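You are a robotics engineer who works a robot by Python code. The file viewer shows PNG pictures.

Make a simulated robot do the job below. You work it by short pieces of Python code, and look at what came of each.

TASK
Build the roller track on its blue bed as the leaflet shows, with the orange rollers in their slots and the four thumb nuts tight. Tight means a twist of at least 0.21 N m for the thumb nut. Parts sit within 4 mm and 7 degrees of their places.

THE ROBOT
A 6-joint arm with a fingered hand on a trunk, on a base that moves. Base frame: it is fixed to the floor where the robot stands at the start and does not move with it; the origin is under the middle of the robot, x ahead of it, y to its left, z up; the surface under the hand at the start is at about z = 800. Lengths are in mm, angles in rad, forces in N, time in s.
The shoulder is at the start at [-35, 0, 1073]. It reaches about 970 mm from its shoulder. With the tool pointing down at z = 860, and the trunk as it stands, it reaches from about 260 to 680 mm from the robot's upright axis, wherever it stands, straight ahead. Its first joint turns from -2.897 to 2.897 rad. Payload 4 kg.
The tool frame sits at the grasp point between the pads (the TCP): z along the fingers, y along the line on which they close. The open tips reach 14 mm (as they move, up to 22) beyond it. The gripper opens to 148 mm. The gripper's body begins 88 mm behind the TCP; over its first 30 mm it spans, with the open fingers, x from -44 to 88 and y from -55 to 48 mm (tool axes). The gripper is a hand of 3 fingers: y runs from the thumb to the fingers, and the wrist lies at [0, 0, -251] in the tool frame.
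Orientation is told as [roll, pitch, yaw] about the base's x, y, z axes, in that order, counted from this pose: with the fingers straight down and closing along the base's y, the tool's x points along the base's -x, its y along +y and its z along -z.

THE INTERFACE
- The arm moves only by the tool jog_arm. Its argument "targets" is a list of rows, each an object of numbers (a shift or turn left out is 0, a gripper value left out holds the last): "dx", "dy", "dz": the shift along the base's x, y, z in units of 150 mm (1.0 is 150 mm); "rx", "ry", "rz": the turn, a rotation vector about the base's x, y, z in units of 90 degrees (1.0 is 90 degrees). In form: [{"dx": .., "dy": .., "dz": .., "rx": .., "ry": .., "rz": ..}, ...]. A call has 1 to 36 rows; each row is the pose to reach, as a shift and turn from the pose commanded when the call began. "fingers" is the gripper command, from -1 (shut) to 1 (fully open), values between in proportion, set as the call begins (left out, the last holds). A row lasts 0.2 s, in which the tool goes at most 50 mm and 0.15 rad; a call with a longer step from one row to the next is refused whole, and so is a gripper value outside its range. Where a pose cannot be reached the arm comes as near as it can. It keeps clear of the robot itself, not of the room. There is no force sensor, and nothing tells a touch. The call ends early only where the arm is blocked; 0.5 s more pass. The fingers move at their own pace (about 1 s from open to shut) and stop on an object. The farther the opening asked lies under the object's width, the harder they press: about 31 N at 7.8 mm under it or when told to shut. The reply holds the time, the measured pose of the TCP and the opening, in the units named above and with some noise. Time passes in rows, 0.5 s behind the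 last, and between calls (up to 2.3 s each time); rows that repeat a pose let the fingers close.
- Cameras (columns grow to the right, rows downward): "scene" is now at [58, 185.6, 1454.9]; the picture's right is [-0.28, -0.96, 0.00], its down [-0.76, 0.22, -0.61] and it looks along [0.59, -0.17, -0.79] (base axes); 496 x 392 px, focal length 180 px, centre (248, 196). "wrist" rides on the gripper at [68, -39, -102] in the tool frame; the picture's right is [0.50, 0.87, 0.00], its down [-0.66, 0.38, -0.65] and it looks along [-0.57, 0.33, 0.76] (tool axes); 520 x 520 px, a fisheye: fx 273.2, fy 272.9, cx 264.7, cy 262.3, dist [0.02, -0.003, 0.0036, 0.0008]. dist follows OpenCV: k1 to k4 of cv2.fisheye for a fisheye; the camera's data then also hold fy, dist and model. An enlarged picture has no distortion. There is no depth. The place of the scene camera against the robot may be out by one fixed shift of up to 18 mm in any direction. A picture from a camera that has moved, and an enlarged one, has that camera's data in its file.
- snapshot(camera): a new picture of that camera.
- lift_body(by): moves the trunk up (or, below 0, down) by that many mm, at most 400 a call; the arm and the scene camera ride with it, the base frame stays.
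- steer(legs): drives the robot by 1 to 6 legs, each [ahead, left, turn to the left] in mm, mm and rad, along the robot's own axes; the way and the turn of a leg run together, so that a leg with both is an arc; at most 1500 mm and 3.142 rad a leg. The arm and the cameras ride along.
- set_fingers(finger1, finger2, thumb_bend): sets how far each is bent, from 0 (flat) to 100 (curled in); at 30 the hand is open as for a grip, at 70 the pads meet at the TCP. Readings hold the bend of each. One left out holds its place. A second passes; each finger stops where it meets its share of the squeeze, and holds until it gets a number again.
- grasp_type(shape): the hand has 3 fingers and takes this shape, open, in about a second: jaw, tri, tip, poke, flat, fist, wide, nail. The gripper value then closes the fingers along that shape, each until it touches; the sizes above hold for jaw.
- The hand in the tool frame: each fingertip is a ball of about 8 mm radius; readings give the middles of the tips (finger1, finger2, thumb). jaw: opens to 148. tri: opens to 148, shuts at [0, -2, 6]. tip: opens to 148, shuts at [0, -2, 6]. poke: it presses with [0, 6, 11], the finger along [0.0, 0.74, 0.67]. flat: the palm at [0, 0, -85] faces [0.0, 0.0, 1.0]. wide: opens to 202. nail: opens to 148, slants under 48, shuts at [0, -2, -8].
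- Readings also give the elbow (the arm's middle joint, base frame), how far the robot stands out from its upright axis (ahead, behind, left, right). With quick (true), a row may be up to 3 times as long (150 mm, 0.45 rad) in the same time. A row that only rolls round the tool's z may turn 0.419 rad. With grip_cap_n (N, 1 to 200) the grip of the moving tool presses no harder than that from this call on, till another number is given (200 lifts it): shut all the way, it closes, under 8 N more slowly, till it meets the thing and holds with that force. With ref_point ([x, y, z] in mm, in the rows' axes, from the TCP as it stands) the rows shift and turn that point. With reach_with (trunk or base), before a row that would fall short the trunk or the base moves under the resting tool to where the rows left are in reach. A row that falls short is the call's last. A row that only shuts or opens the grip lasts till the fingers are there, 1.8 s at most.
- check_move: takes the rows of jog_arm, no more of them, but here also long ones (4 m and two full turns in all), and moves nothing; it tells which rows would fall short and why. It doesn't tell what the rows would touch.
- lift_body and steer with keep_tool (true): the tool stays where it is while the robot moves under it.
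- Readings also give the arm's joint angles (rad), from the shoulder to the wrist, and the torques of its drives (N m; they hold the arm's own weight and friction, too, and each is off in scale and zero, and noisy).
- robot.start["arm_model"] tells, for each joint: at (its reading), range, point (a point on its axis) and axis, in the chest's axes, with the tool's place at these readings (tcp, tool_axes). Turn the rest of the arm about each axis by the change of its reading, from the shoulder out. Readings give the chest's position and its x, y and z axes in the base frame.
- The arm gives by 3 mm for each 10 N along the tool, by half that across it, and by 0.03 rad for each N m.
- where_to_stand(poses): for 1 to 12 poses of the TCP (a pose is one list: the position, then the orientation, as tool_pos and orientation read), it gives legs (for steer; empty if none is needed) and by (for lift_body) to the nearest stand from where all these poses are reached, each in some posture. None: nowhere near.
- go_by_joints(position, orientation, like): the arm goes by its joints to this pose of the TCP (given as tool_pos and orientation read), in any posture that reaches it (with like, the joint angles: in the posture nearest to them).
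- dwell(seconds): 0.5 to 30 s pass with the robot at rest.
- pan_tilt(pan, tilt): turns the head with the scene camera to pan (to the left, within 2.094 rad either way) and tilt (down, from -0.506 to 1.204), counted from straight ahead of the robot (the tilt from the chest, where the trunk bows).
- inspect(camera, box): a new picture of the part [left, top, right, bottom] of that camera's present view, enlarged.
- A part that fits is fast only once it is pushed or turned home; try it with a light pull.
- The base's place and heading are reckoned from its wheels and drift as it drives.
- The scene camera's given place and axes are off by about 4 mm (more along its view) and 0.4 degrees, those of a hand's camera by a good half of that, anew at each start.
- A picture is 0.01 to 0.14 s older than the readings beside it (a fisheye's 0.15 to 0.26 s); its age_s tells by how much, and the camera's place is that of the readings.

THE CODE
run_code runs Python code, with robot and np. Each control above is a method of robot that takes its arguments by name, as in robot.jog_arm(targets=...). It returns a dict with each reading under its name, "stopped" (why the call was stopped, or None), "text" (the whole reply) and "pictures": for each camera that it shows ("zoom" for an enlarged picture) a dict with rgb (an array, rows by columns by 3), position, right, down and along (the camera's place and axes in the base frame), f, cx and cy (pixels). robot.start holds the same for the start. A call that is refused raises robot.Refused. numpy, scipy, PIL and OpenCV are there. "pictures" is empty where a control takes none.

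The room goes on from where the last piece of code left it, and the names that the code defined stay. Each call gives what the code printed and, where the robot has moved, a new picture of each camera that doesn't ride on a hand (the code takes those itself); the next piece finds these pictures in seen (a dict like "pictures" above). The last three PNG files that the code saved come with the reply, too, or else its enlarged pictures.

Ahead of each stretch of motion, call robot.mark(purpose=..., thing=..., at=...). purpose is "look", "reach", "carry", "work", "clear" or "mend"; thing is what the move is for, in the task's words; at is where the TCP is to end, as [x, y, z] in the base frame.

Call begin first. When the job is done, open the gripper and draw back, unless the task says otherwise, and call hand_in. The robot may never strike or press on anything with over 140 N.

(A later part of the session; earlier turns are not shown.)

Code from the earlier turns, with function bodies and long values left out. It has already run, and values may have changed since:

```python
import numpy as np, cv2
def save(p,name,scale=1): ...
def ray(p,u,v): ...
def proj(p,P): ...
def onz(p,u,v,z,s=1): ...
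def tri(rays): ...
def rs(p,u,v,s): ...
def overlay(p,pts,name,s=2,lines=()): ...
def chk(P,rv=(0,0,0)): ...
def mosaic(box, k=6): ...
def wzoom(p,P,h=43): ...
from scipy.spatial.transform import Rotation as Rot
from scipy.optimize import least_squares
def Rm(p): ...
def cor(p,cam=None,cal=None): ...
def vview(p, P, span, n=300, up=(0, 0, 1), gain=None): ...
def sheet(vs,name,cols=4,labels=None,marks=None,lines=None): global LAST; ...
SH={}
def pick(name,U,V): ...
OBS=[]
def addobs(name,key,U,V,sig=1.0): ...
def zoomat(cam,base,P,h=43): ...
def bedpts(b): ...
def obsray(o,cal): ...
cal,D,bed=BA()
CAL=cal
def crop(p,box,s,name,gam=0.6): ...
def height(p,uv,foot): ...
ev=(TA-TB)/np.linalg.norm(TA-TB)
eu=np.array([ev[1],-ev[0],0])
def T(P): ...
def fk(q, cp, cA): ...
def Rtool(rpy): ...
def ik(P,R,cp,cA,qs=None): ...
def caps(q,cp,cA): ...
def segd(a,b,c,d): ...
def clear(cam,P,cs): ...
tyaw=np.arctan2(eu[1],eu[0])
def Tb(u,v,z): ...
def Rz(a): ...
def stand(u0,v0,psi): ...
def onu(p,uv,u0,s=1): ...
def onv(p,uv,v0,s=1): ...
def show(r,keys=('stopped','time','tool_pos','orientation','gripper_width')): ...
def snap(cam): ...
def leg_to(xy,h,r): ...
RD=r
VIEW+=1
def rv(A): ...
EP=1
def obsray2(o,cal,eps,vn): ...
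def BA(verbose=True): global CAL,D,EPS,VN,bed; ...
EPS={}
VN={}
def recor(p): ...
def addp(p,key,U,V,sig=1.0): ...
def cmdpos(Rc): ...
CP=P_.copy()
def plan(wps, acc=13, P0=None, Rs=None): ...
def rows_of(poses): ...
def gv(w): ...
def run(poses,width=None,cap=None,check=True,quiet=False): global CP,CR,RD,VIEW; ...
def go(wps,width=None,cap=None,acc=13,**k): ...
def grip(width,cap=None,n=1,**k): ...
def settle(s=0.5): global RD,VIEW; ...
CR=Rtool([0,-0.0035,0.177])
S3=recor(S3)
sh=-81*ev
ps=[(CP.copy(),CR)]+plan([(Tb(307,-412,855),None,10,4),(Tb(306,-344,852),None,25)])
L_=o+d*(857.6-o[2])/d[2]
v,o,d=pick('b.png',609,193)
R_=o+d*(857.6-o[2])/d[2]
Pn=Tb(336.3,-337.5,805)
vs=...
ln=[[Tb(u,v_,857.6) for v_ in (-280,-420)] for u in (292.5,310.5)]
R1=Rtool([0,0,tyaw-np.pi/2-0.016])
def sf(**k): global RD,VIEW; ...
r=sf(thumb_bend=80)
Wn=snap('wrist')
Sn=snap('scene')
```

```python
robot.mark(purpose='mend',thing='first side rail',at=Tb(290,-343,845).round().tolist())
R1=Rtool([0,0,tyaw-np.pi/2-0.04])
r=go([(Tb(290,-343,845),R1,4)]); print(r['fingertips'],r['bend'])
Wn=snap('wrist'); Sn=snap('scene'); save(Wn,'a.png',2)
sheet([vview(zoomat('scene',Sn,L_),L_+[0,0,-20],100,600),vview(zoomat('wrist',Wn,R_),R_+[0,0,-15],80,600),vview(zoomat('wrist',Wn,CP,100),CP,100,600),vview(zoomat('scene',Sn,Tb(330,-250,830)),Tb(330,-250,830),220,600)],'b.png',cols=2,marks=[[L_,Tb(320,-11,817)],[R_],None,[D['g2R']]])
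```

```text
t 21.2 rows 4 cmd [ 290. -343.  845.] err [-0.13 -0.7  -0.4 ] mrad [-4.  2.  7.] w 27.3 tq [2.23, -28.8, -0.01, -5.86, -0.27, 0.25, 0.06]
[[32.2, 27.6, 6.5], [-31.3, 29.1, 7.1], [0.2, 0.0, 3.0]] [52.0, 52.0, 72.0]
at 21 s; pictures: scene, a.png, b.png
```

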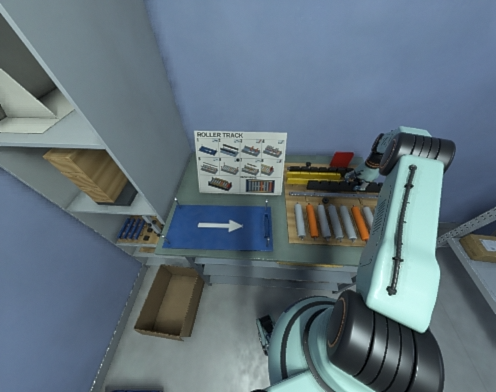

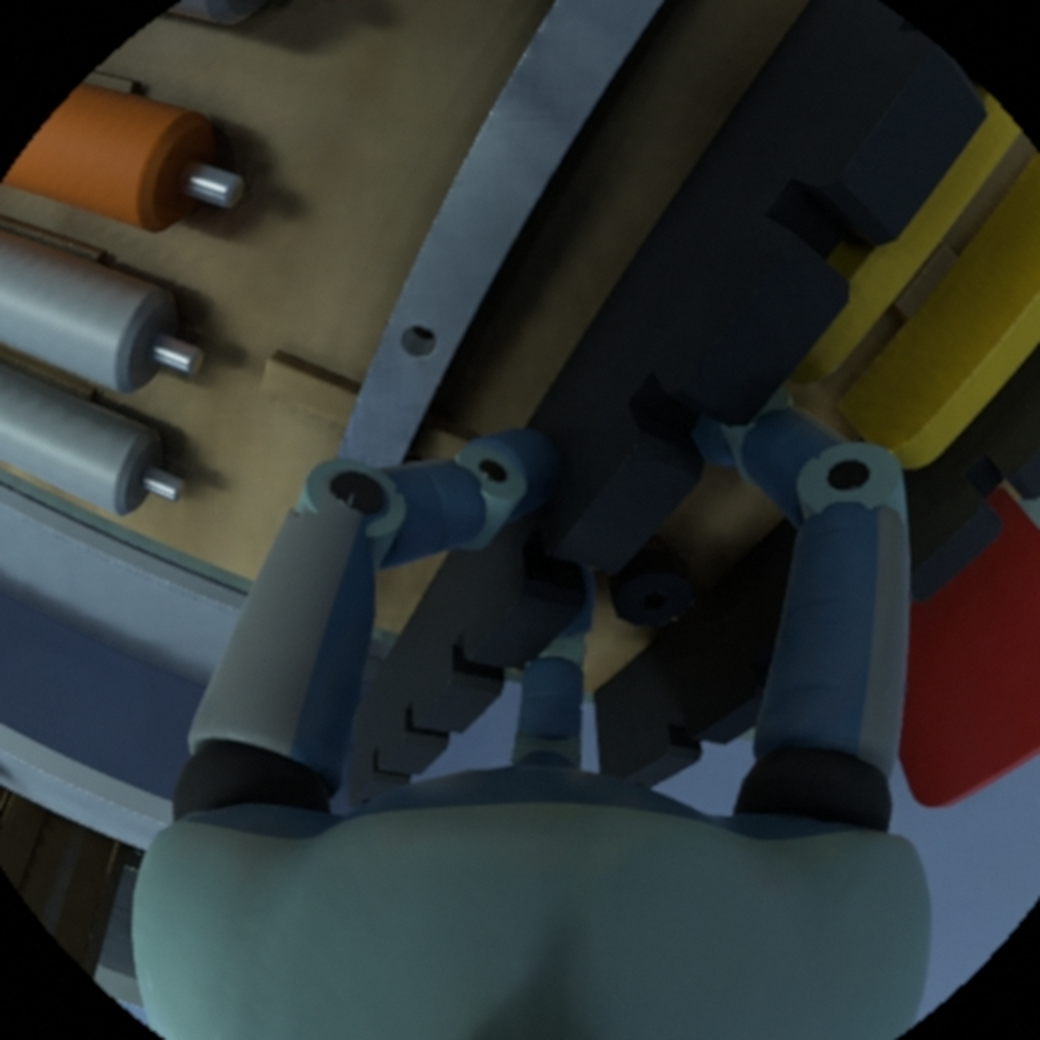

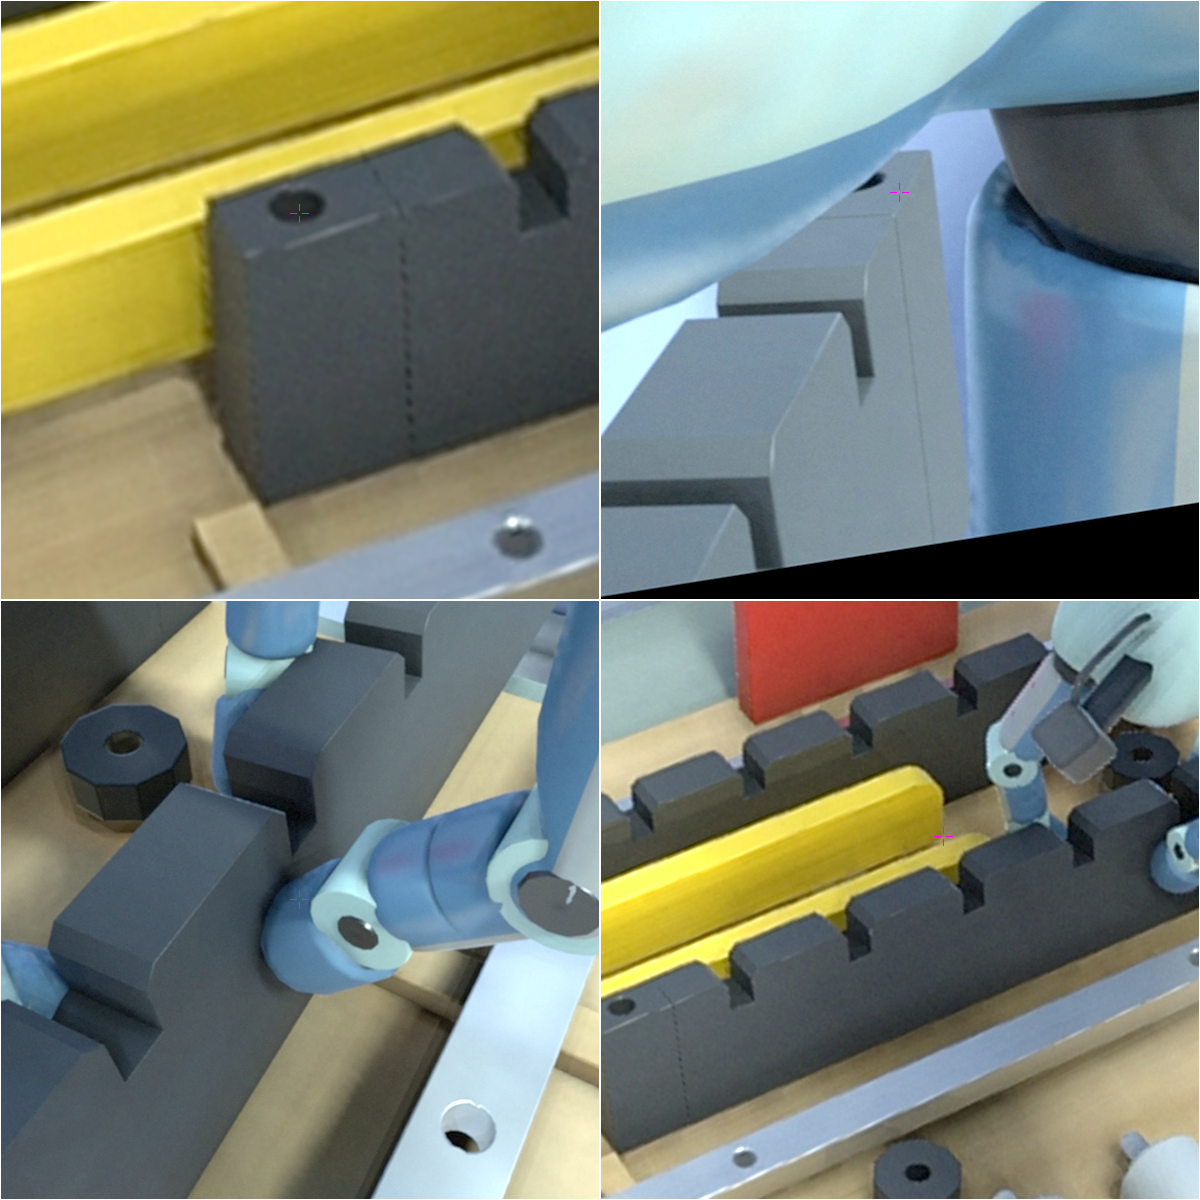

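```python
def fitpose(items,P0,R0_,prior=None,par0=(),verbose=True):
    # items: (sheet,U,V,model point or fn(par))
    rs_=[pick(n,U,V) for n,U,V,m in items]; isw=[v['src']['cam']=='wrist' for v,o,d in rs_]
    def pts(x): 
        R=Rot.from_rotvec(x[3:6]).as_matrix()@R0_; return P0+x[:3],R,[P0+x[:3]+R@np.array(m(x[9:]) if callable(m) else m,float) for n,U,V,m in items]
    def res(x):
        P,R,Q=pts(x); r=[np.cross(q-o-(x[6:9] if w else 0),d)/0.3 for q,(v,o,d),w in zip(Q,rs_,isw)]+[x[6:9]/1.2,x[:3]/50,x[3:6]/0.5,(x[9:]-par0)/1.0]
        if prior: r.append(np.atleast_1d(prior(P,R)))
        return np.concatenate(r)
    s=least_squares(res,np.r_[np.zeros(9),par0],loss='soft_l1',f_scale=2); P,R,Q=pts(s.x)
    if verbose:
        sd=np.sqrt(np.diag(np.linalg.inv(s.jac.T@s.jac)))
        print('pose',T(P),'turn(u,v,z) mrad vs tray',(rv(RT.T@R)*1000).round(0),'wrist shift',s.x[6:9],'par',s.x[9:],'sd',sd[:3],(sd[3:6]*1000).round(0)); print('res',[round(float(np.linalg.norm(np.cross(q-o-(s.x[6:9] if w else 0),d))),1) for q,(v,o,d),w in zip(Q,rs_,isw)])
    return P,R
RT=Rz(tyaw)   # model axes: x back (u), y left (v), z up
# par: half width, slot depth, slot half width, tooth half top, half length, height
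it=[('b.png',297,206,(0,205,0)),('b.png',247,252,lambda p:(-p[0],p[4],0)),('b.png',268,503,lambda p:(-p[0],p[4],-p[5])),('b.png',210,200,lambda p:(p[0],p[4],0)),
('b.png',521,234,lambda p:(-p[0],164.5+p[2],-p[1])),('b.png',570,218,lambda p:(-p[0],164.5-p[2],-p[1])),('b.png',931,151,lambda p:(-p[0],-p[4],0)),('b.png',874,377,lambda p:(-p[0],-164.5-p[2],-p[1])),('b.png',861,405,lambda p:(-p[0],-164.5+p[2],-p[1])),
('b.png',125,1079,lambda p:(-p[0],23.5+p[2],-p[1])),('b.png',162,1030,lambda p:(-p[0],23.5-p[2],-p[1])),('b.png',294,853,lambda p:(-p[0],-23.5+p[2],-p[1])),('b.png',314,820,lambda p:(-p[0],-23.5-p[2],-p[1])),('b.png',408,699,lambda p:(-p[0],-70.5+p[2],-p[1])),('b.png',423,674,lambda p:(-p[0],-70.5-p[2],-p[1])),
('b.png',178,783,lambda p:(p[0],-p[3],0)),('b.png',286,813,lambda p:(-p[0],-p[3],0)),('b.png',56,917,lambda p:(p[0],p[3],0)),('b.png',153,960,lambda p:(-p[0],p[3],0)),
('b.png',860,959,lambda p:(-p[0],70.5,-p[1])),('b.png',975,909,lambda p:(-p[0],23.5,-p[1])),('b.png',1084,863,lambda p:(-p[0],-23.5,-p[1]))]
it[-3:]=[('b.png',860,957,lambda p:(-p[0],117.5,-p[1])),('b.png',975,909,lambda p:(-p[0],70.5,-p[1])),('b.png',1084,863,lambda p:(-p[0],23.5,-p[1]))]
Pp,Rp=fitpose(it,Tb(303,-331,857),RT,par0=np.array([9,11.5,4.8,16,217,55.]))
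print('in hand',CR.T@(Pp-CP))
```

```text
pose [ 304.23 -329.6   860.02] turn(u,v,z) mrad vs tray [  4. 123.   3.] wrist shift [-0.38  0.08 -0.01] par [  8.8   12.37   4.33  15.77 217.06  52.92] sd [0.78 0.64 0.87] [ 3. 12.  2.]
res [0.1, 0.8, 0.3, 0.6, 0.2, 0.2, 0.1, 0.3, 0.1, 0.2, 0.1, 0.2, 0.5, 0.5, 0.3, 0.4, 2.0, 0.3, 0.3, 0.5, 0.2, 0.3]
in hand [ 13.96  13.69 -15.02]
at 21 s; pictures: none, as the robot has not moved
```

```python
def inhand(P,R): return CR.T@(P-CP), CR.T@R
def hand_for(P,R,H): Rh=R@H[1].T; return np.array(P)-Rh@H[0],Rh
H=inhand(Pp,Rp); RB=Rz(bed[2])
def mid(a,b): return (D['s%dt'%a]+D['s%dt'%b])/2
Pt,Rt_=hand_for(mid(3,4)+[0,0,55+20],RB,H); print(T(Pt))
robot.mark(purpose='carry',thing='first side rail',at=(Pt-[0,0,99]).round().tolist())
r=go([(Tb(287,-343,905),None,18,25),(Tb(190,-245,960),Rt_,32,70),(Pt+[0,0,5]-100*ev,None,38,60),(Pt,None,30)],acc=9); print(r['fingertips'],r['bend'])
settle()
Wn=snap('wrist'); Sn=snap('scene'); save(Wn,'a.png',2)
def partpose(H): return CP+CR@H[0],CR@H[1]
Pp,Rp=partpose(H); mp=lambda *m: Pp+Rp@np.array(m,float)
vs=[vview(zoomat('scene',Sn,mp(0,205,-45)),mp(0,205,-45),130,600),vview(zoomat('scene',Sn,mp(0,-205,-45)),mp(0,-205,-45),130,600),vview(zoomat('wrist',Wn,mp(0,-205,-45),50),mp(0,-205,-45),130,600),vview(zoomat('wrist',Wn,CP,100),CP,100,600)]
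mk=[mp(0,205,0),mp(0,-205,0),D['s3t'],D['s4t']]+[mp(-8.8,s*217,c) for s in(1,-1) for c in (0,-54)]+[mp(-8.8,a+b,-12.3) for a in np.arange(-164.5,165,47) for b in(-4.5,4.5)]
sheet(vs,'b.png',cols=2,marks=[[m for m in mk if (m-v['position'])@v['along']>10] for v in vs])
```

```text
[140.61 288.21 942.9 ]
t 26.8 rows 26 cmd [140.61 288.21 942.9 ] err [ 0.04 -0.62 -0.6 ] mrad [ 1.  5. -2.] w 27.3 tq [-0.74, -25.23, -0.56, -6.97, -0.02, -0.09, -0.03]
[[31.9, 27.8, 6.6], [-32.0, 27.8, 6.3], [0.2, 0.0, 3.0]] [52.0, 52.0, 71.0]
settled err [ 0.07 -0.81 -0.7 ] mrad [ 1.  5. -2.] w 27.3 tq [-0.83, -25.63, -0.58, -6.42, -0.12, -0.15, -0.02]
at 27 s; pictures: scene, a.png, b.png
```

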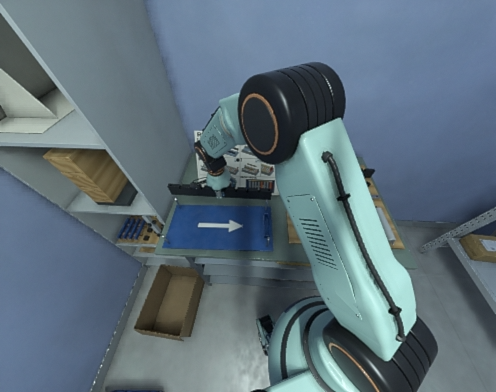

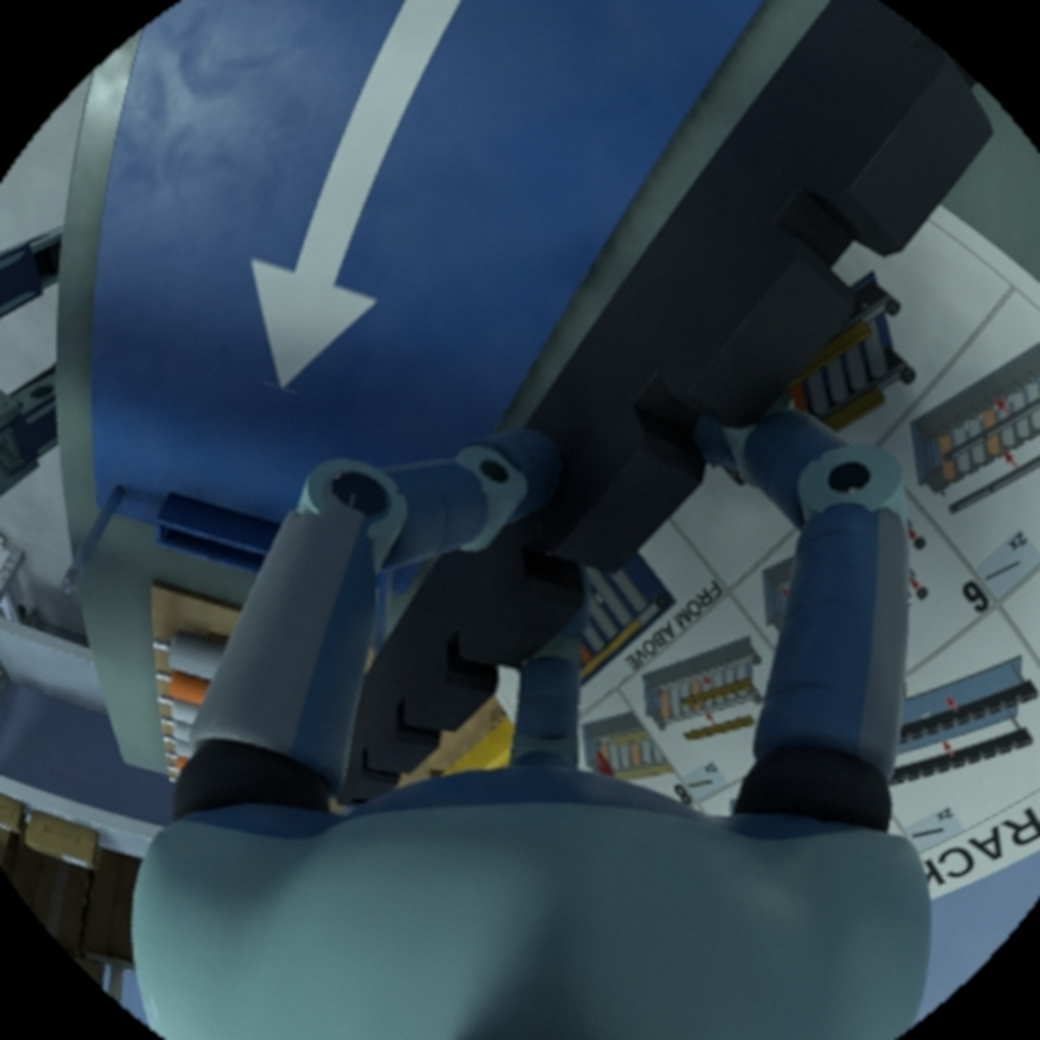

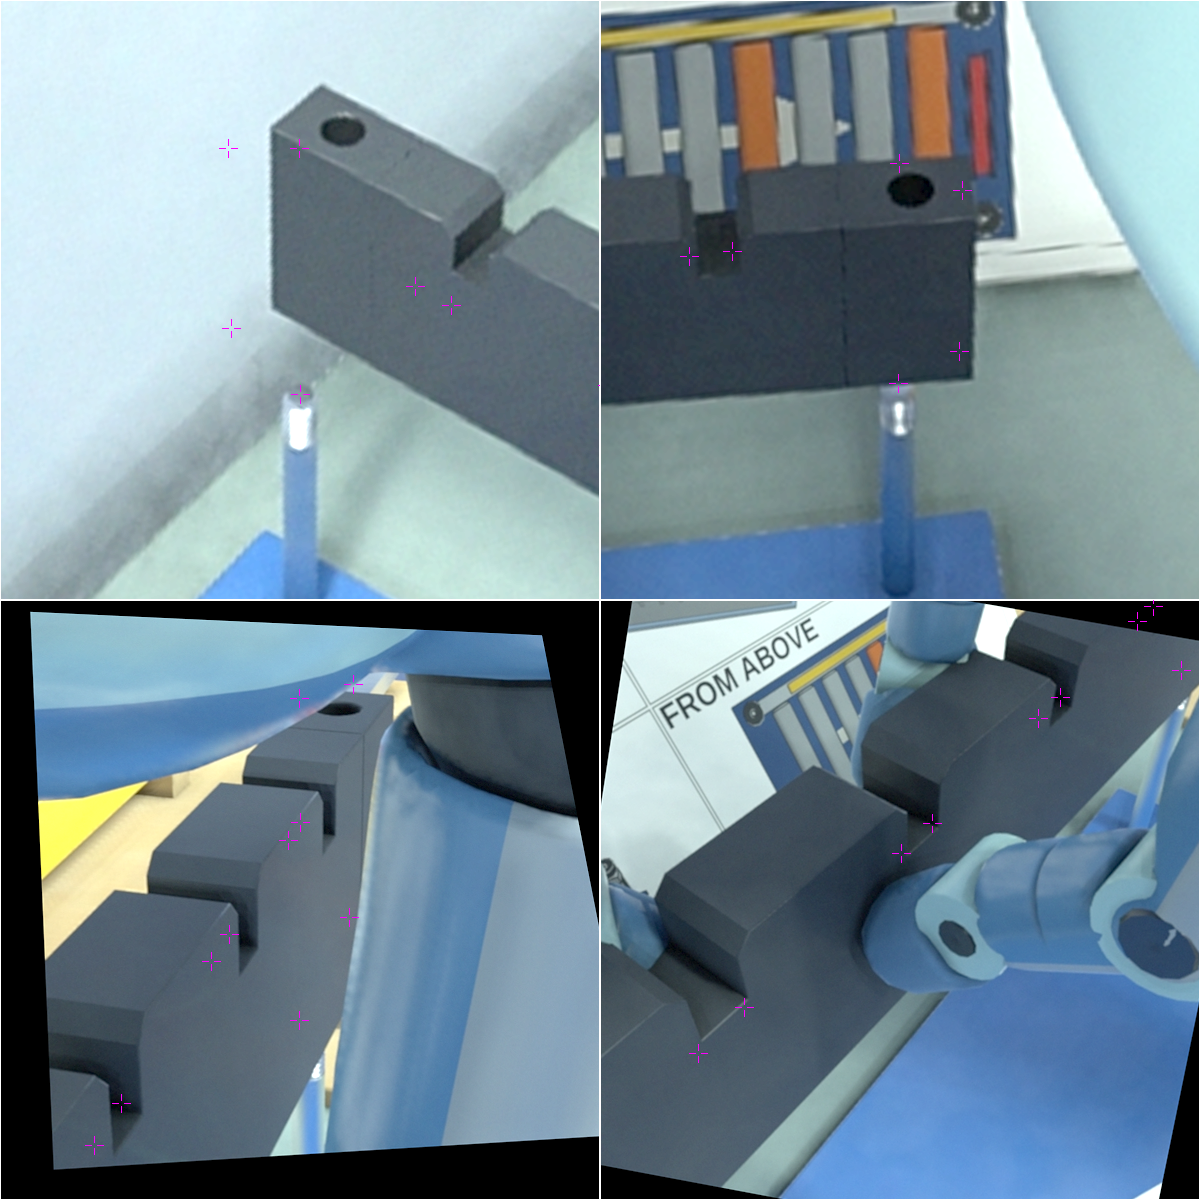

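```python
SH['rail']=SH['b.png']
names=['tip','a1','a2','s2t','s2b','c2','trA','s3t']
sheet([vview(zoomat('wrist',Wn,D[k],30),D[k],30) for k in names]+[vview(zoomat('scene',Sn,D[k]),D[k],30) for k in ['s1t','s2t','s3t','s4t','tip','c1','c2','t2']],'a.png',labels=names+['s1t','s2t','s3t','s4t','tip','c1','c2','t2'])
print('cam from command',CP+CR@[68,-39,-102],'raw',Wn['raw'][0]); print(Sn['raw'][0],S3['raw'][0],rv(Sn['raw'][1]@S3['raw'][1].T)*1000)
print('cam axes in tool',(CR.T@Wn['raw'][1]).T.round(4).tolist())
```

```text
cam from command [ 552.89  346.52 1039.37] raw [ 552.6  345.2 1037.6]
[ 120.   204.1 1529.6] [ 119.7  204.  1529.6] [-0.08  0.25 -0.03]
cam axes in tool [[0.4967, 0.8679, 0.0022], [-0.6576, 0.378, -0.6517], [-0.5665, 0.3223, 0.7585]]
at 27 s; pictures: a.png
```

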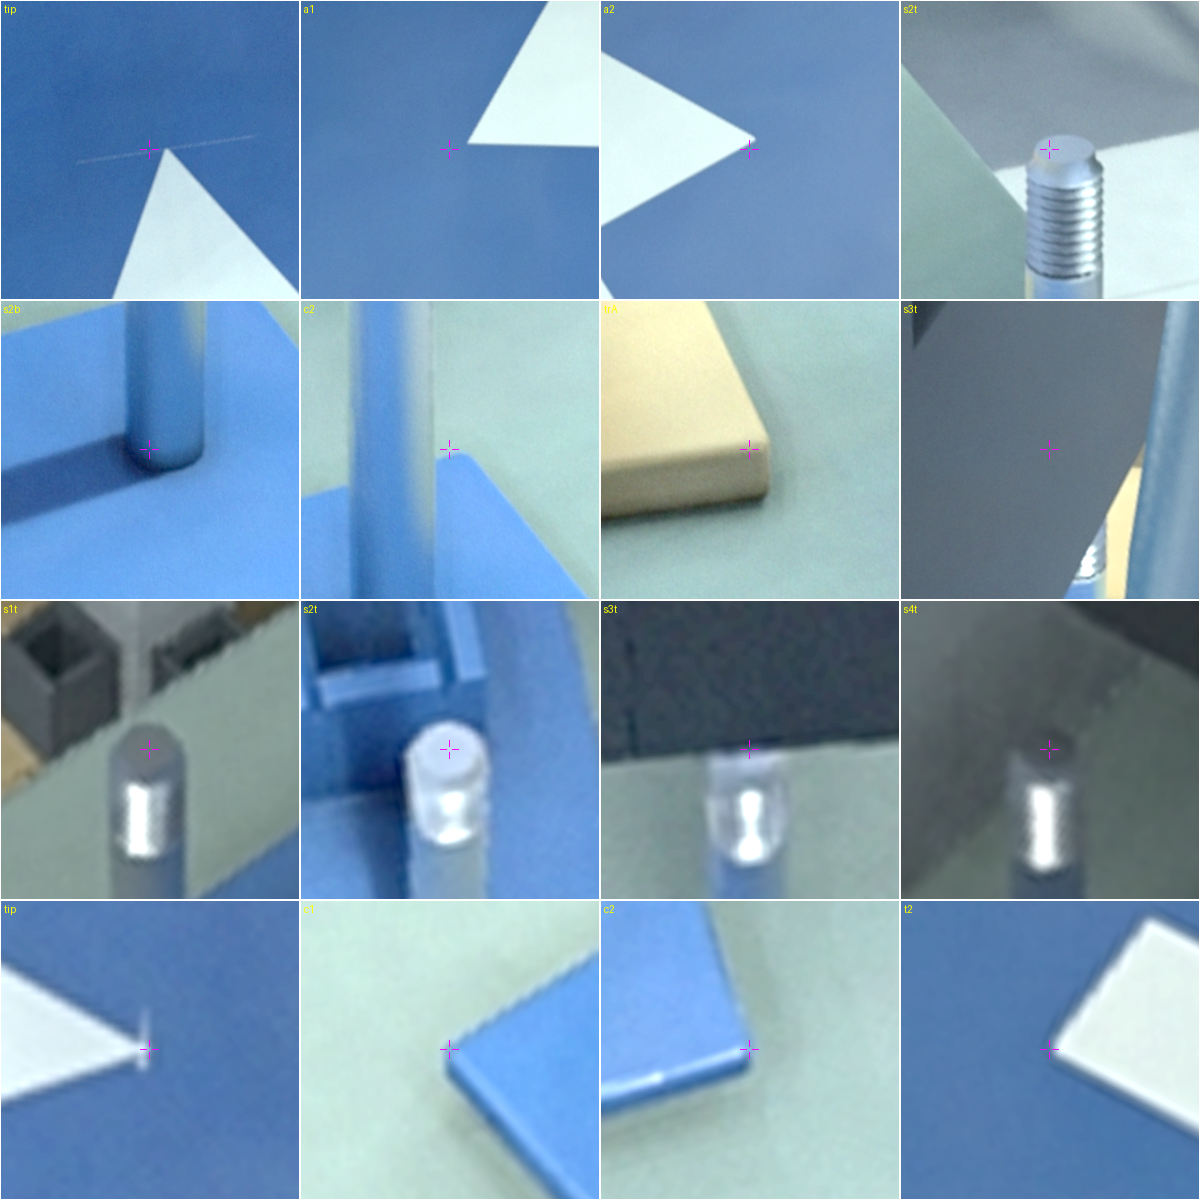

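```python
def addobs(name,key,U,V,sig=1.0):
    v,o,d=pick(name,U,V); s=v['src']; OBS.append(dict(key=key,cam=s['cam'],raw=s['raw'],d=Rm(s).T@d,sig=sig,view=s.get('view',0),ep=EP))
for k,uv in dict(tip=(167,147),a1=(466,143),a2=(758,138),s2t=(1063,150),s2b=(165,446),c2=(467,453),trA=(768,437)).items(): addobs('a.png',k,*uv,sig=1)
BA()
def pick2(name,U,V):
    v,o,d=pick(name,U,V); s=v['src']; o2,d2=obsray2(dict(cam=s['cam'],raw=s['raw'],d=Rm(s).T@d,view=s.get('view',0),ep=EP),CAL,EPS,VN); return v,o2,d2/np.linalg.norm(d2)
def fitpose(items,P0,R0_,prior=None,par0=(),ws=1.2,psd=1.0):
    rs_=[pick2(n,U,V) for n,U,V,m in items]; isw=[v['src']['cam']=='wrist' for v,o,d in rs_]; par0=np.array(par0,float)
    def pts(x): 
        R=Rot.from_rotvec(x[3:6]).as_matrix()@R0_; return P0+x[:3],R,[P0+x[:3]+R@np.array(m(x[9:]) if callable(m) else m,float) for n,U,V,m in items]
    def res(x):
        P,R,Q=pts(x); r=[np.cross(q-o-(x[6:9] if w else 0),d)/0.3 for q,(v,o,d),w in zip(Q,rs_,isw)]+[x[6:9]/ws,x[:3]/50,x[3:6]/0.5,(x[9:]-par0)/psd]
        if prior: r.append(np.atleast_1d(prior(P,R)))
        return np.concatenate(r)
    s=least_squares(res,np.r_[np.zeros(9),par0],loss='soft_l1',f_scale=2); P,R,Q=pts(s.x); sd=np.sqrt(np.diag(np.linalg.inv(s.jac.T@s.jac)))
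    print('pose',T(P),'turn vs bed mrad',(rv(Rz(bed[2]).T@R)*1000).round(0),'wrist shift',s.x[6:9],'par',s.x[9:],'sd',sd[:3],(sd[3:6]*1000).round(0)); print('res',[round(float(np.linalg.norm(np.cross(q-o-(s.x[6:9] if w else 0),d))),1) for q,(v,o,d),w in zip(Q,rs_,isw)])
    return P,R
def sl(a,s): return lambda p:(-p[0],a+s*p[2],-p[1])
def cn(b,a,c): return lambda p:(b*p[0],a*p[4],-c*p[5])
n='rail'
it=[(n,343,130,(0,205,0)),(n,272,129,cn(-1,1,0)),(n,272,308,cn(-1,1,1)),(n,322,85,cn(1,1,0)),(n,455,268,sl(164.5,1)),
(n,911,189,(0,-205,0)),(n,976,219,cn(-1,-1,0)),(n,972,379,cn(-1,-1,1)),(n,697,276,sl(-164.5,1)),(n,739,274,sl(-164.5,-1)),
(n,339,708,(0,-205,0)),(n,393,695,cn(-1,-1,0)),(n,334,834,sl(-164.5,-1)),(n,323,854,sl(-164.5,1)),(n,256,947,sl(-117.5,-1)),(n,239,977,sl(-117.5,1)),(n,141,1113,sl(-70.5,-1)),(n,114,1158,sl(-70.5,1)),
(n,700,1043,sl(23.5,1)),(n,746,998,sl(23.5,-1)),(n,906,858,sl(-23.5,1)),(n,936,828,sl(-23.5,-1)),(n,814,766,lambda p:(p[0],-p[3],0)),(n,667,874,lambda p:(p[0],p[3],0)),(n,750,928,lambda p:(-p[0],p[3],0))]
RPAR=[8.8,12.3,4.4,15.8,217,54]
Pp,Rp=fitpose(it,Pp,Rp,par0=RPAR,ws=0.5); RB=Rz(bed[2])
for s,a in((4,205),(3,-205)): print(s,RB.T@(Pp+Rp@[0,a,-54]-D['s%dt'%s]))
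```

```text
cost 66.9 432
[-2.62 13.    2.99] [ 0.31 -0.43  0.34] [-0.81  0.97 -1.46] [-0.08  0.07 -0.19]
bed [515.36 294.54  -0.14 804.44 458.09 218.47 409.5  179.81  80.05] -8.07410939468176
sd [0.95 0.69 1.04 0.   0.   0.   0.57 0.64 0.72 0.   0.   0.   0.62 0.53 0.   0.86 0.82 0.41 0.75 0.34 0.2 ]
view 0 [ 0.42  0.65 -0.89] [-1.01 -1.17  0.11]
view 3 [1.34 0.38 0.19] [ 0.27  0.25 -0.23]
view 4 [-0.91 -2.66 -1.25] [-0.54  0.94 -0.17]
view 5 [-0.42 -0.23  2.16] [-0.88 -0.07 -0.46]
view 15 [0.67 0.56 0.74] [-0.05 -0.81  1.65]
{0: array([-0.74, -0.61,  0.  ])}
[('tip', 'scene', 0, np.float64(0.8)), ('trA', 'scene', 0, np.float64(0.8)), ('f1', 'scene', 0, np.float64(1.3)), ('f2', 'scene', 0, np.float64(1.3)), ('th', 'scene', 0, np.float64(1.2)), ('f2', 'wrist', 0, np.float64(0.8)), ('th', 'wrist', 0, np.float64(0.8))]
pose [155.61 300.21 956.97] turn vs bed mrad [ -4.   5. -45.] wrist shift [-0.02  0.14 -0.42] par [  8.67  12.75   4.54  15.74 217.4   54.25] sd [0.3  0.13 0.34] [2. 8. 1.]
res [0.1, 0.4, 0.1, 0.2, 0.8, 0.2, 0.3, 0.1, 0.2, 0.5, 0.0, 0.2, 0.2, 0.2, 0.2, 0.3, 0.3, 0.2, 0.4, 0.2, 0.4, 0.1, 0.4, 0.1, 0.5]
4 [12.42 -1.98 17.68]
3 [-6.05 -2.06 19.28]
at 27 s; pictures: none, as the robot has not moved
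```

```python
RPAR=[8.7,12.7,4.5,15.75,217.3,54.3]
H=inhand(Pp,Rp)
Pt,Rt_=hand_for(mid(3,4)+[0,0,54.3+4],RB,H)
r=go([(Pt+[0,0,5],Rt_,8,4),(Pt,None,5)],acc=6); settle()
def railsheet(name='b.png',span=90):
    global Wn,Sn,Pp,Rp
    Wn=snap('wrist'); Sn=snap('scene'); Pp,Rp=partpose(H); mp=lambda *m: Pp+Rp@np.array(m,float)
    vs=[vview(zoomat('scene',Sn,mp(0,205,-35)),mp(0,200,-32),span,600),vview(zoomat('scene',Sn,mp(0,-205,-35)),mp(0,-200,-32),span,600),vview(zoomat('wrist',Wn,mp(0,-205,-40),40),mp(0,-205,-35),span*1.2,600),vview(zoomat('wrist',Wn,CP,100),CP,100,600)]
    mk=[mp(0,205,0),mp(0,-205,0)]+[D['s%dt'%i] for i in(1,2,3,4)]+[mp(-8.7,s*217.3,c) for s in(1,-1) for c in (0,-54.3)]+[mp(-8.7,a+b,-12.7) for a in np.arange(-164.5,165,47) for b in(-4.5,4.5)]
    sheet(vs,name,cols=2,marks=[[m for m in mk if (m-v['position'])@v['along']>10] for v in vs])
railsheet()
```

```text
t 28.4 rows 4 cmd [137.7  289.32 928.59] err [ 0.38 -0.95  0.41] mrad [ 2. -4.  2.] w 27.3 tq [-0.95, -25.77, 0.02, -5.99, -0.01, -0.17, -0.03]
settled err [ 0.39 -1.05  0.61] mrad [ 2. -4.  2.] w 27.3 tq [-0.86, -25.72, -0.14, -6.48, -0.07, -0.09, -0.08]
at 29 s; pictures: scene, b.png
```

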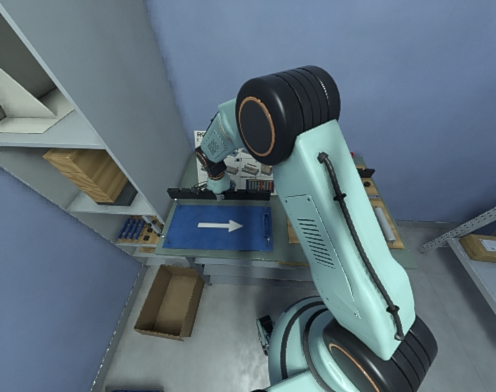

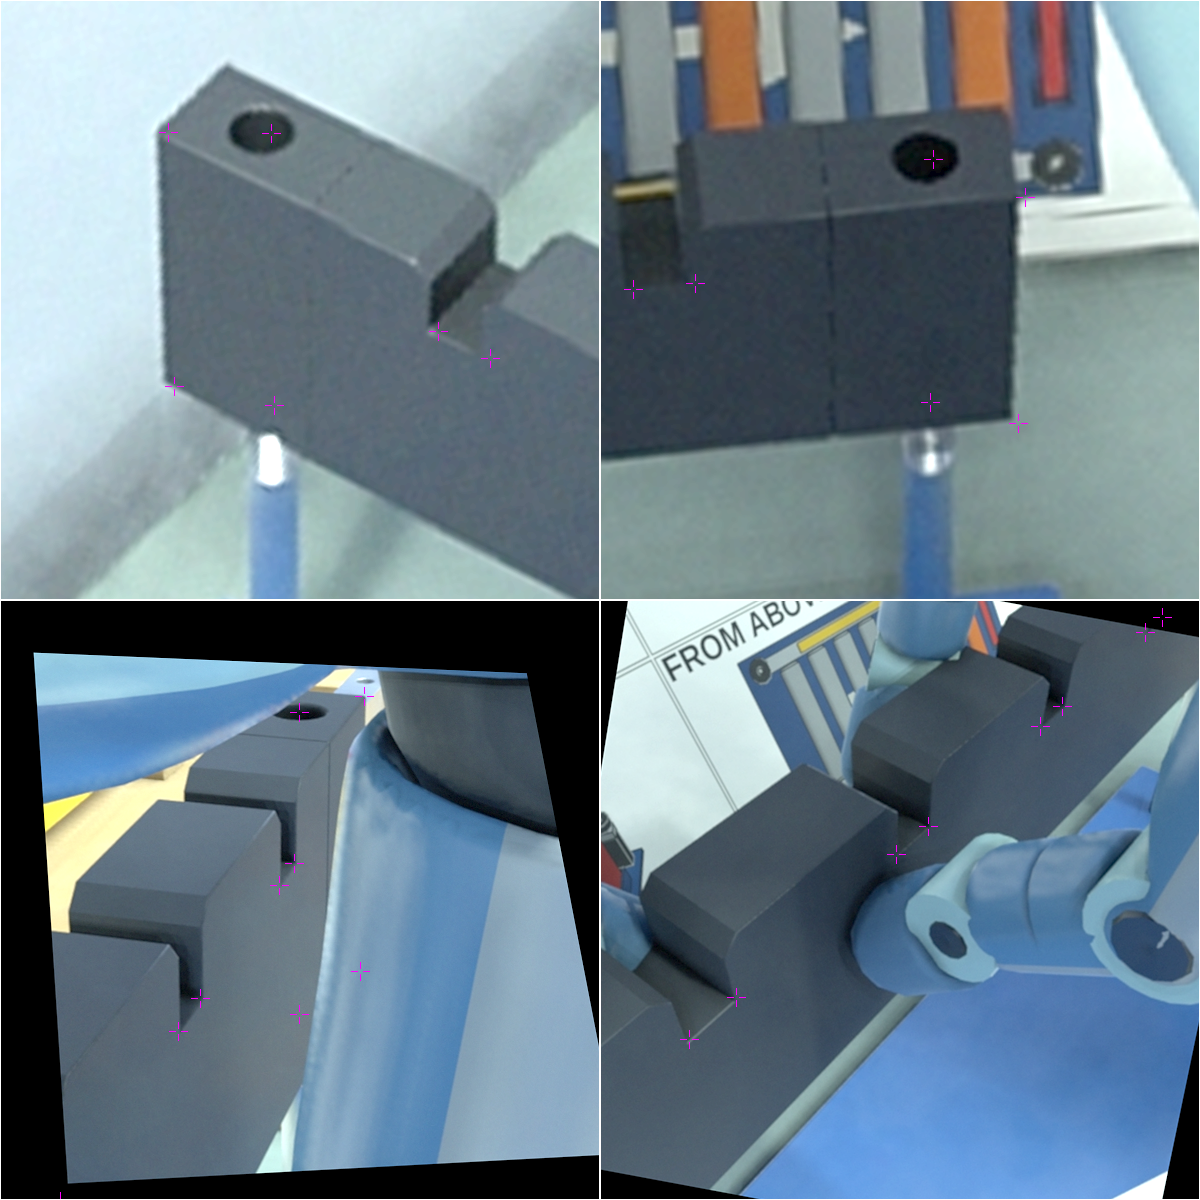

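```python
bx,by=RB[:,0],RB[:,1]
H=inhand(Pp+1.2*by-0.1*bx,Rp)
P1=CP-1.2*by+0.1*bx
r=go([(P1-[0,0,1],None,2,0.5),(P1-[0,0,15],None,4)],acc=5); print(r['fingertips'])
railsheet()
```

```text
t 30.2 rows 5 cmd [137.83 288.13 913.59] err [ 0.71 -0.69  1.01] mrad [ 2. -2.  2.] w 27.4 tq [-1.57, -25.29, -0.01, -6.2, -0.21, -0.24, -0.08]
[[31.9, 27.8, 6.6], [-32.0, 27.8, 6.3], [0.2, 0.0, 3.0]]
at 30 s; pictures: scene, b.png
```

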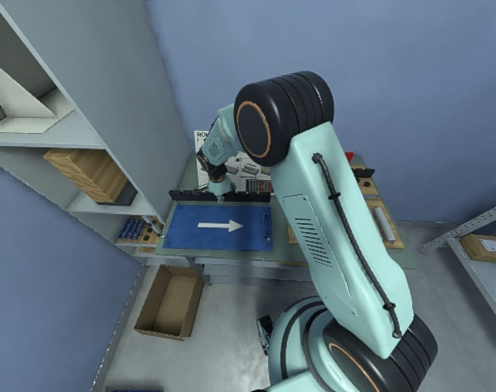

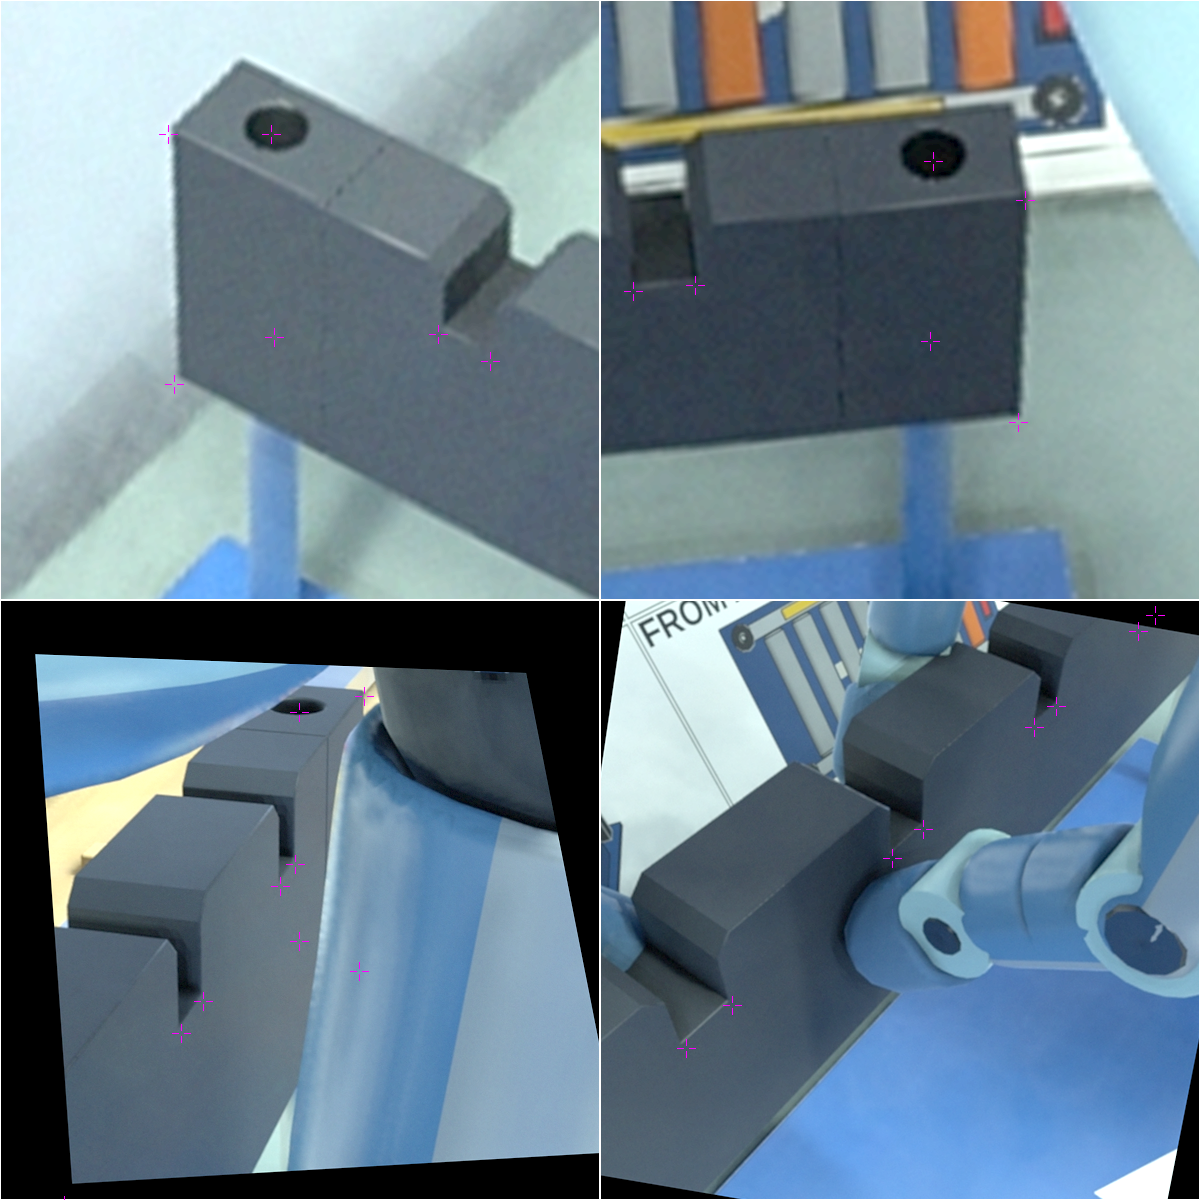

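```python
r=go([(CP-[0,0,60],None,14),(CP-[0,0,70],None,6)],acc=6); print(r['fingertips'])
railsheet()
```

```text
t 32.3 rows 9 cmd [137.83 288.13 843.59] err [1.08 0.08 0.41] mrad [ 6. -4.  2.] w 27.8 tq [-1.31, -24.21, -0.18, -4.93, -0.1, 0.12, -0.07]
[[31.9, 27.8, 6.6], [-32.0, 27.8, 6.3], [0.2, 0.0, 3.0]]
at 32 s; pictures: scene, b.png
```

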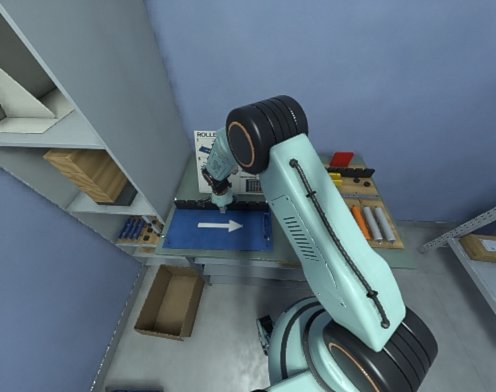

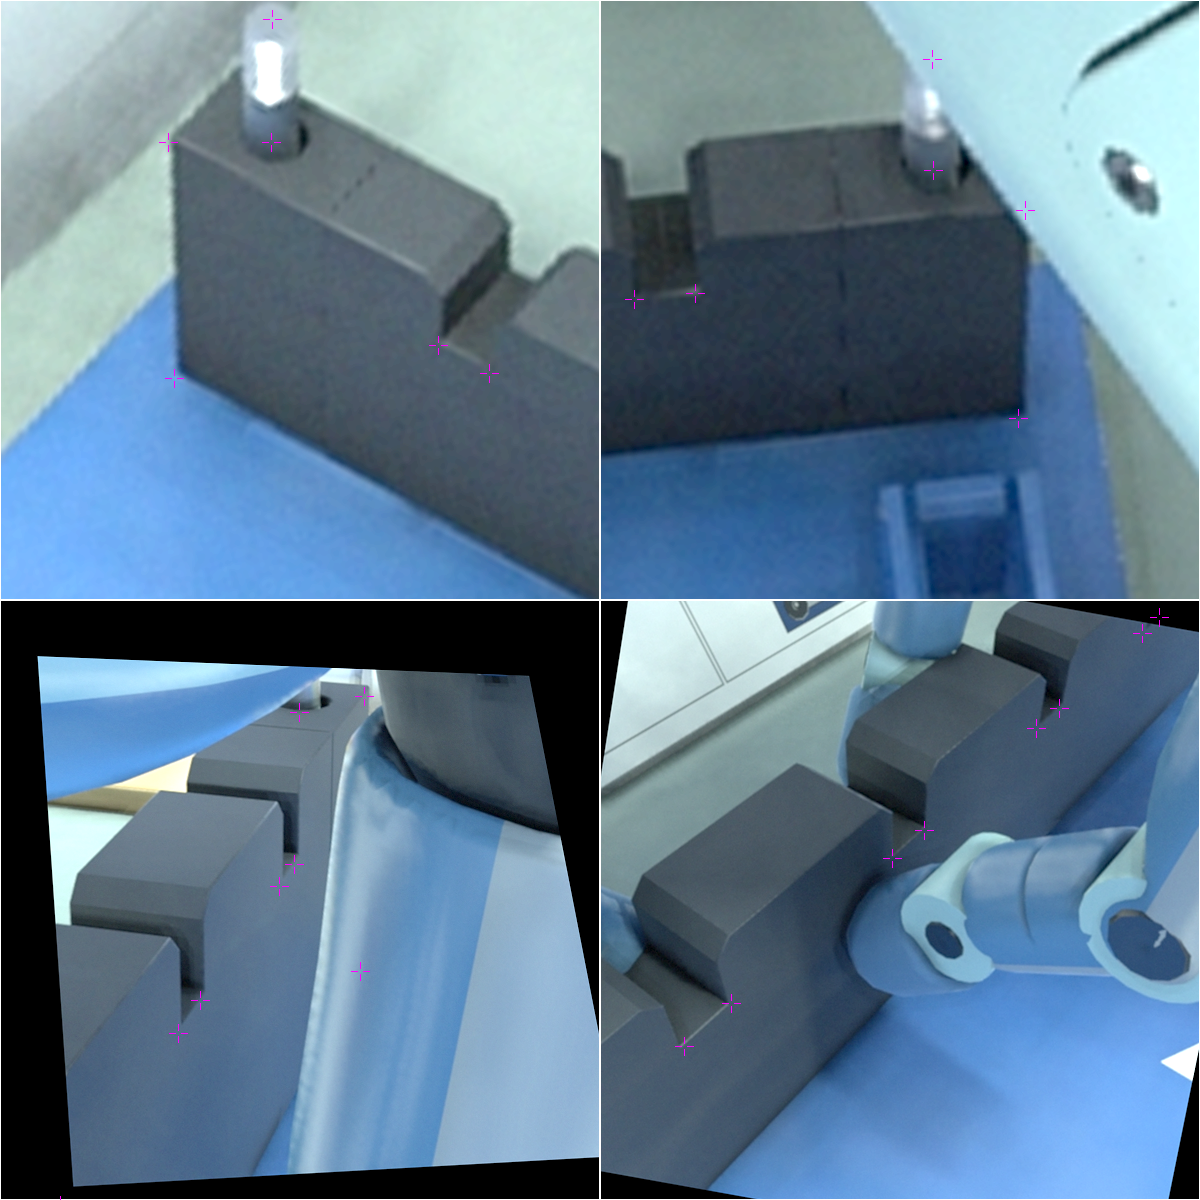

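```python
Pp,Rp=partpose(H); print('tcp in rail frame',Rp.T@(CP-Pp),'hand turn in rail frame',rv(Rp.T@CR@Rtool([0,0,-np.pi/2]).T)*1000)
OFF=Rp.T@(CP-Pp)
def Rlean(deg,yaw=None):
    yaw=tyaw if yaw is None else yaw; return Rz(yaw)@Rot.from_euler('y',-deg,degrees=True).as_matrix()@Rtool([0,0,-np.pi/2])
r2c=(D['r2L']+D['r2R'])/2; print(T(r2c))
Rg=Rlean(8.5); Pg=r2c+RT@np.array([OFF[0],-60,OFF[2]+4]); print(T(Pg))
ps=plan([(CP+[0,0,80],None,25,30),(Tb(170,-20,965),Rg,45,90),(Pg+[0,0,95]-25*eu,None,45,50),(Pg+[0,0,50]-5*eu,None,25)])
print(robot.check_move(targets=rows_of(ps+[(Pg,Rg)]))['text'].split('\n')[0])
robot.mark(purpose='clear',thing='first side rail',at=(CP+[0,0,80]).round().tolist())
sf(finger1=40,finger2=40,thumb_bend=67)
```

```text
tcp in rail frame [-14.62 -13.4  -14.2 ] hand turn in rail frame [   4.59 -128.75    0.59]
[ 403.29 -249.06  857.81]
[ 388.67 -309.06  847.61]
every row is in reach
t 33.4 None [[54.8, 33.6, 6.2], [-54.7, 32.3, 5.8], [0.0, -13.1, 4.5]] [40.0, 40.0, 66.0] 56.6
at 33 s; pictures: scene
```

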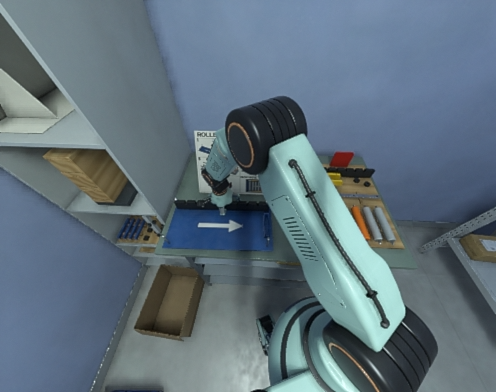

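```python
robot.mark(purpose='reach',thing='second side rail',at=Pg.round().tolist())
r=run(ps); print(r['fingertips'])
Wn=snap('wrist'); Sn=snap('scene'); save(Wn,'a.png',2)
names=['s1t','s2t','s3t','s4t','c1','c2','r2L','nutA']
vs=[vview(zoomat('scene',Sn,D[k]),D[k],30) for k in names]+[vview(zoomat('wrist',Wn,D[k],40),D[k],40) for k in ['r2R','nutC','nutD','g2R']]
sheet(vs,'b.png',labels=names+['r2R','nutC','nutD','g2R'])
S4=mosaic([280,150,400,215]); S4['view']=VIEW; S4=cor(S4,'scene'); crop(S4,[0,0,720,390],1.8,'c.png')
```

```text
t 38.3 rows 23 cmd [ 383.67 -309.06  897.61] err [ 0.06 -0.26 -1.01] mrad [3. 2. 2.] w 55.9 tq [2.0, -30.62, -0.41, -6.48, 0.15, -0.02, -0.1]
[[54.8, 31.7, 6.6], [-54.8, 31.8, 5.6], [0.0, -13.1, 4.5]]
at 38 s; pictures: scene, a.png, b.png, c.png
```

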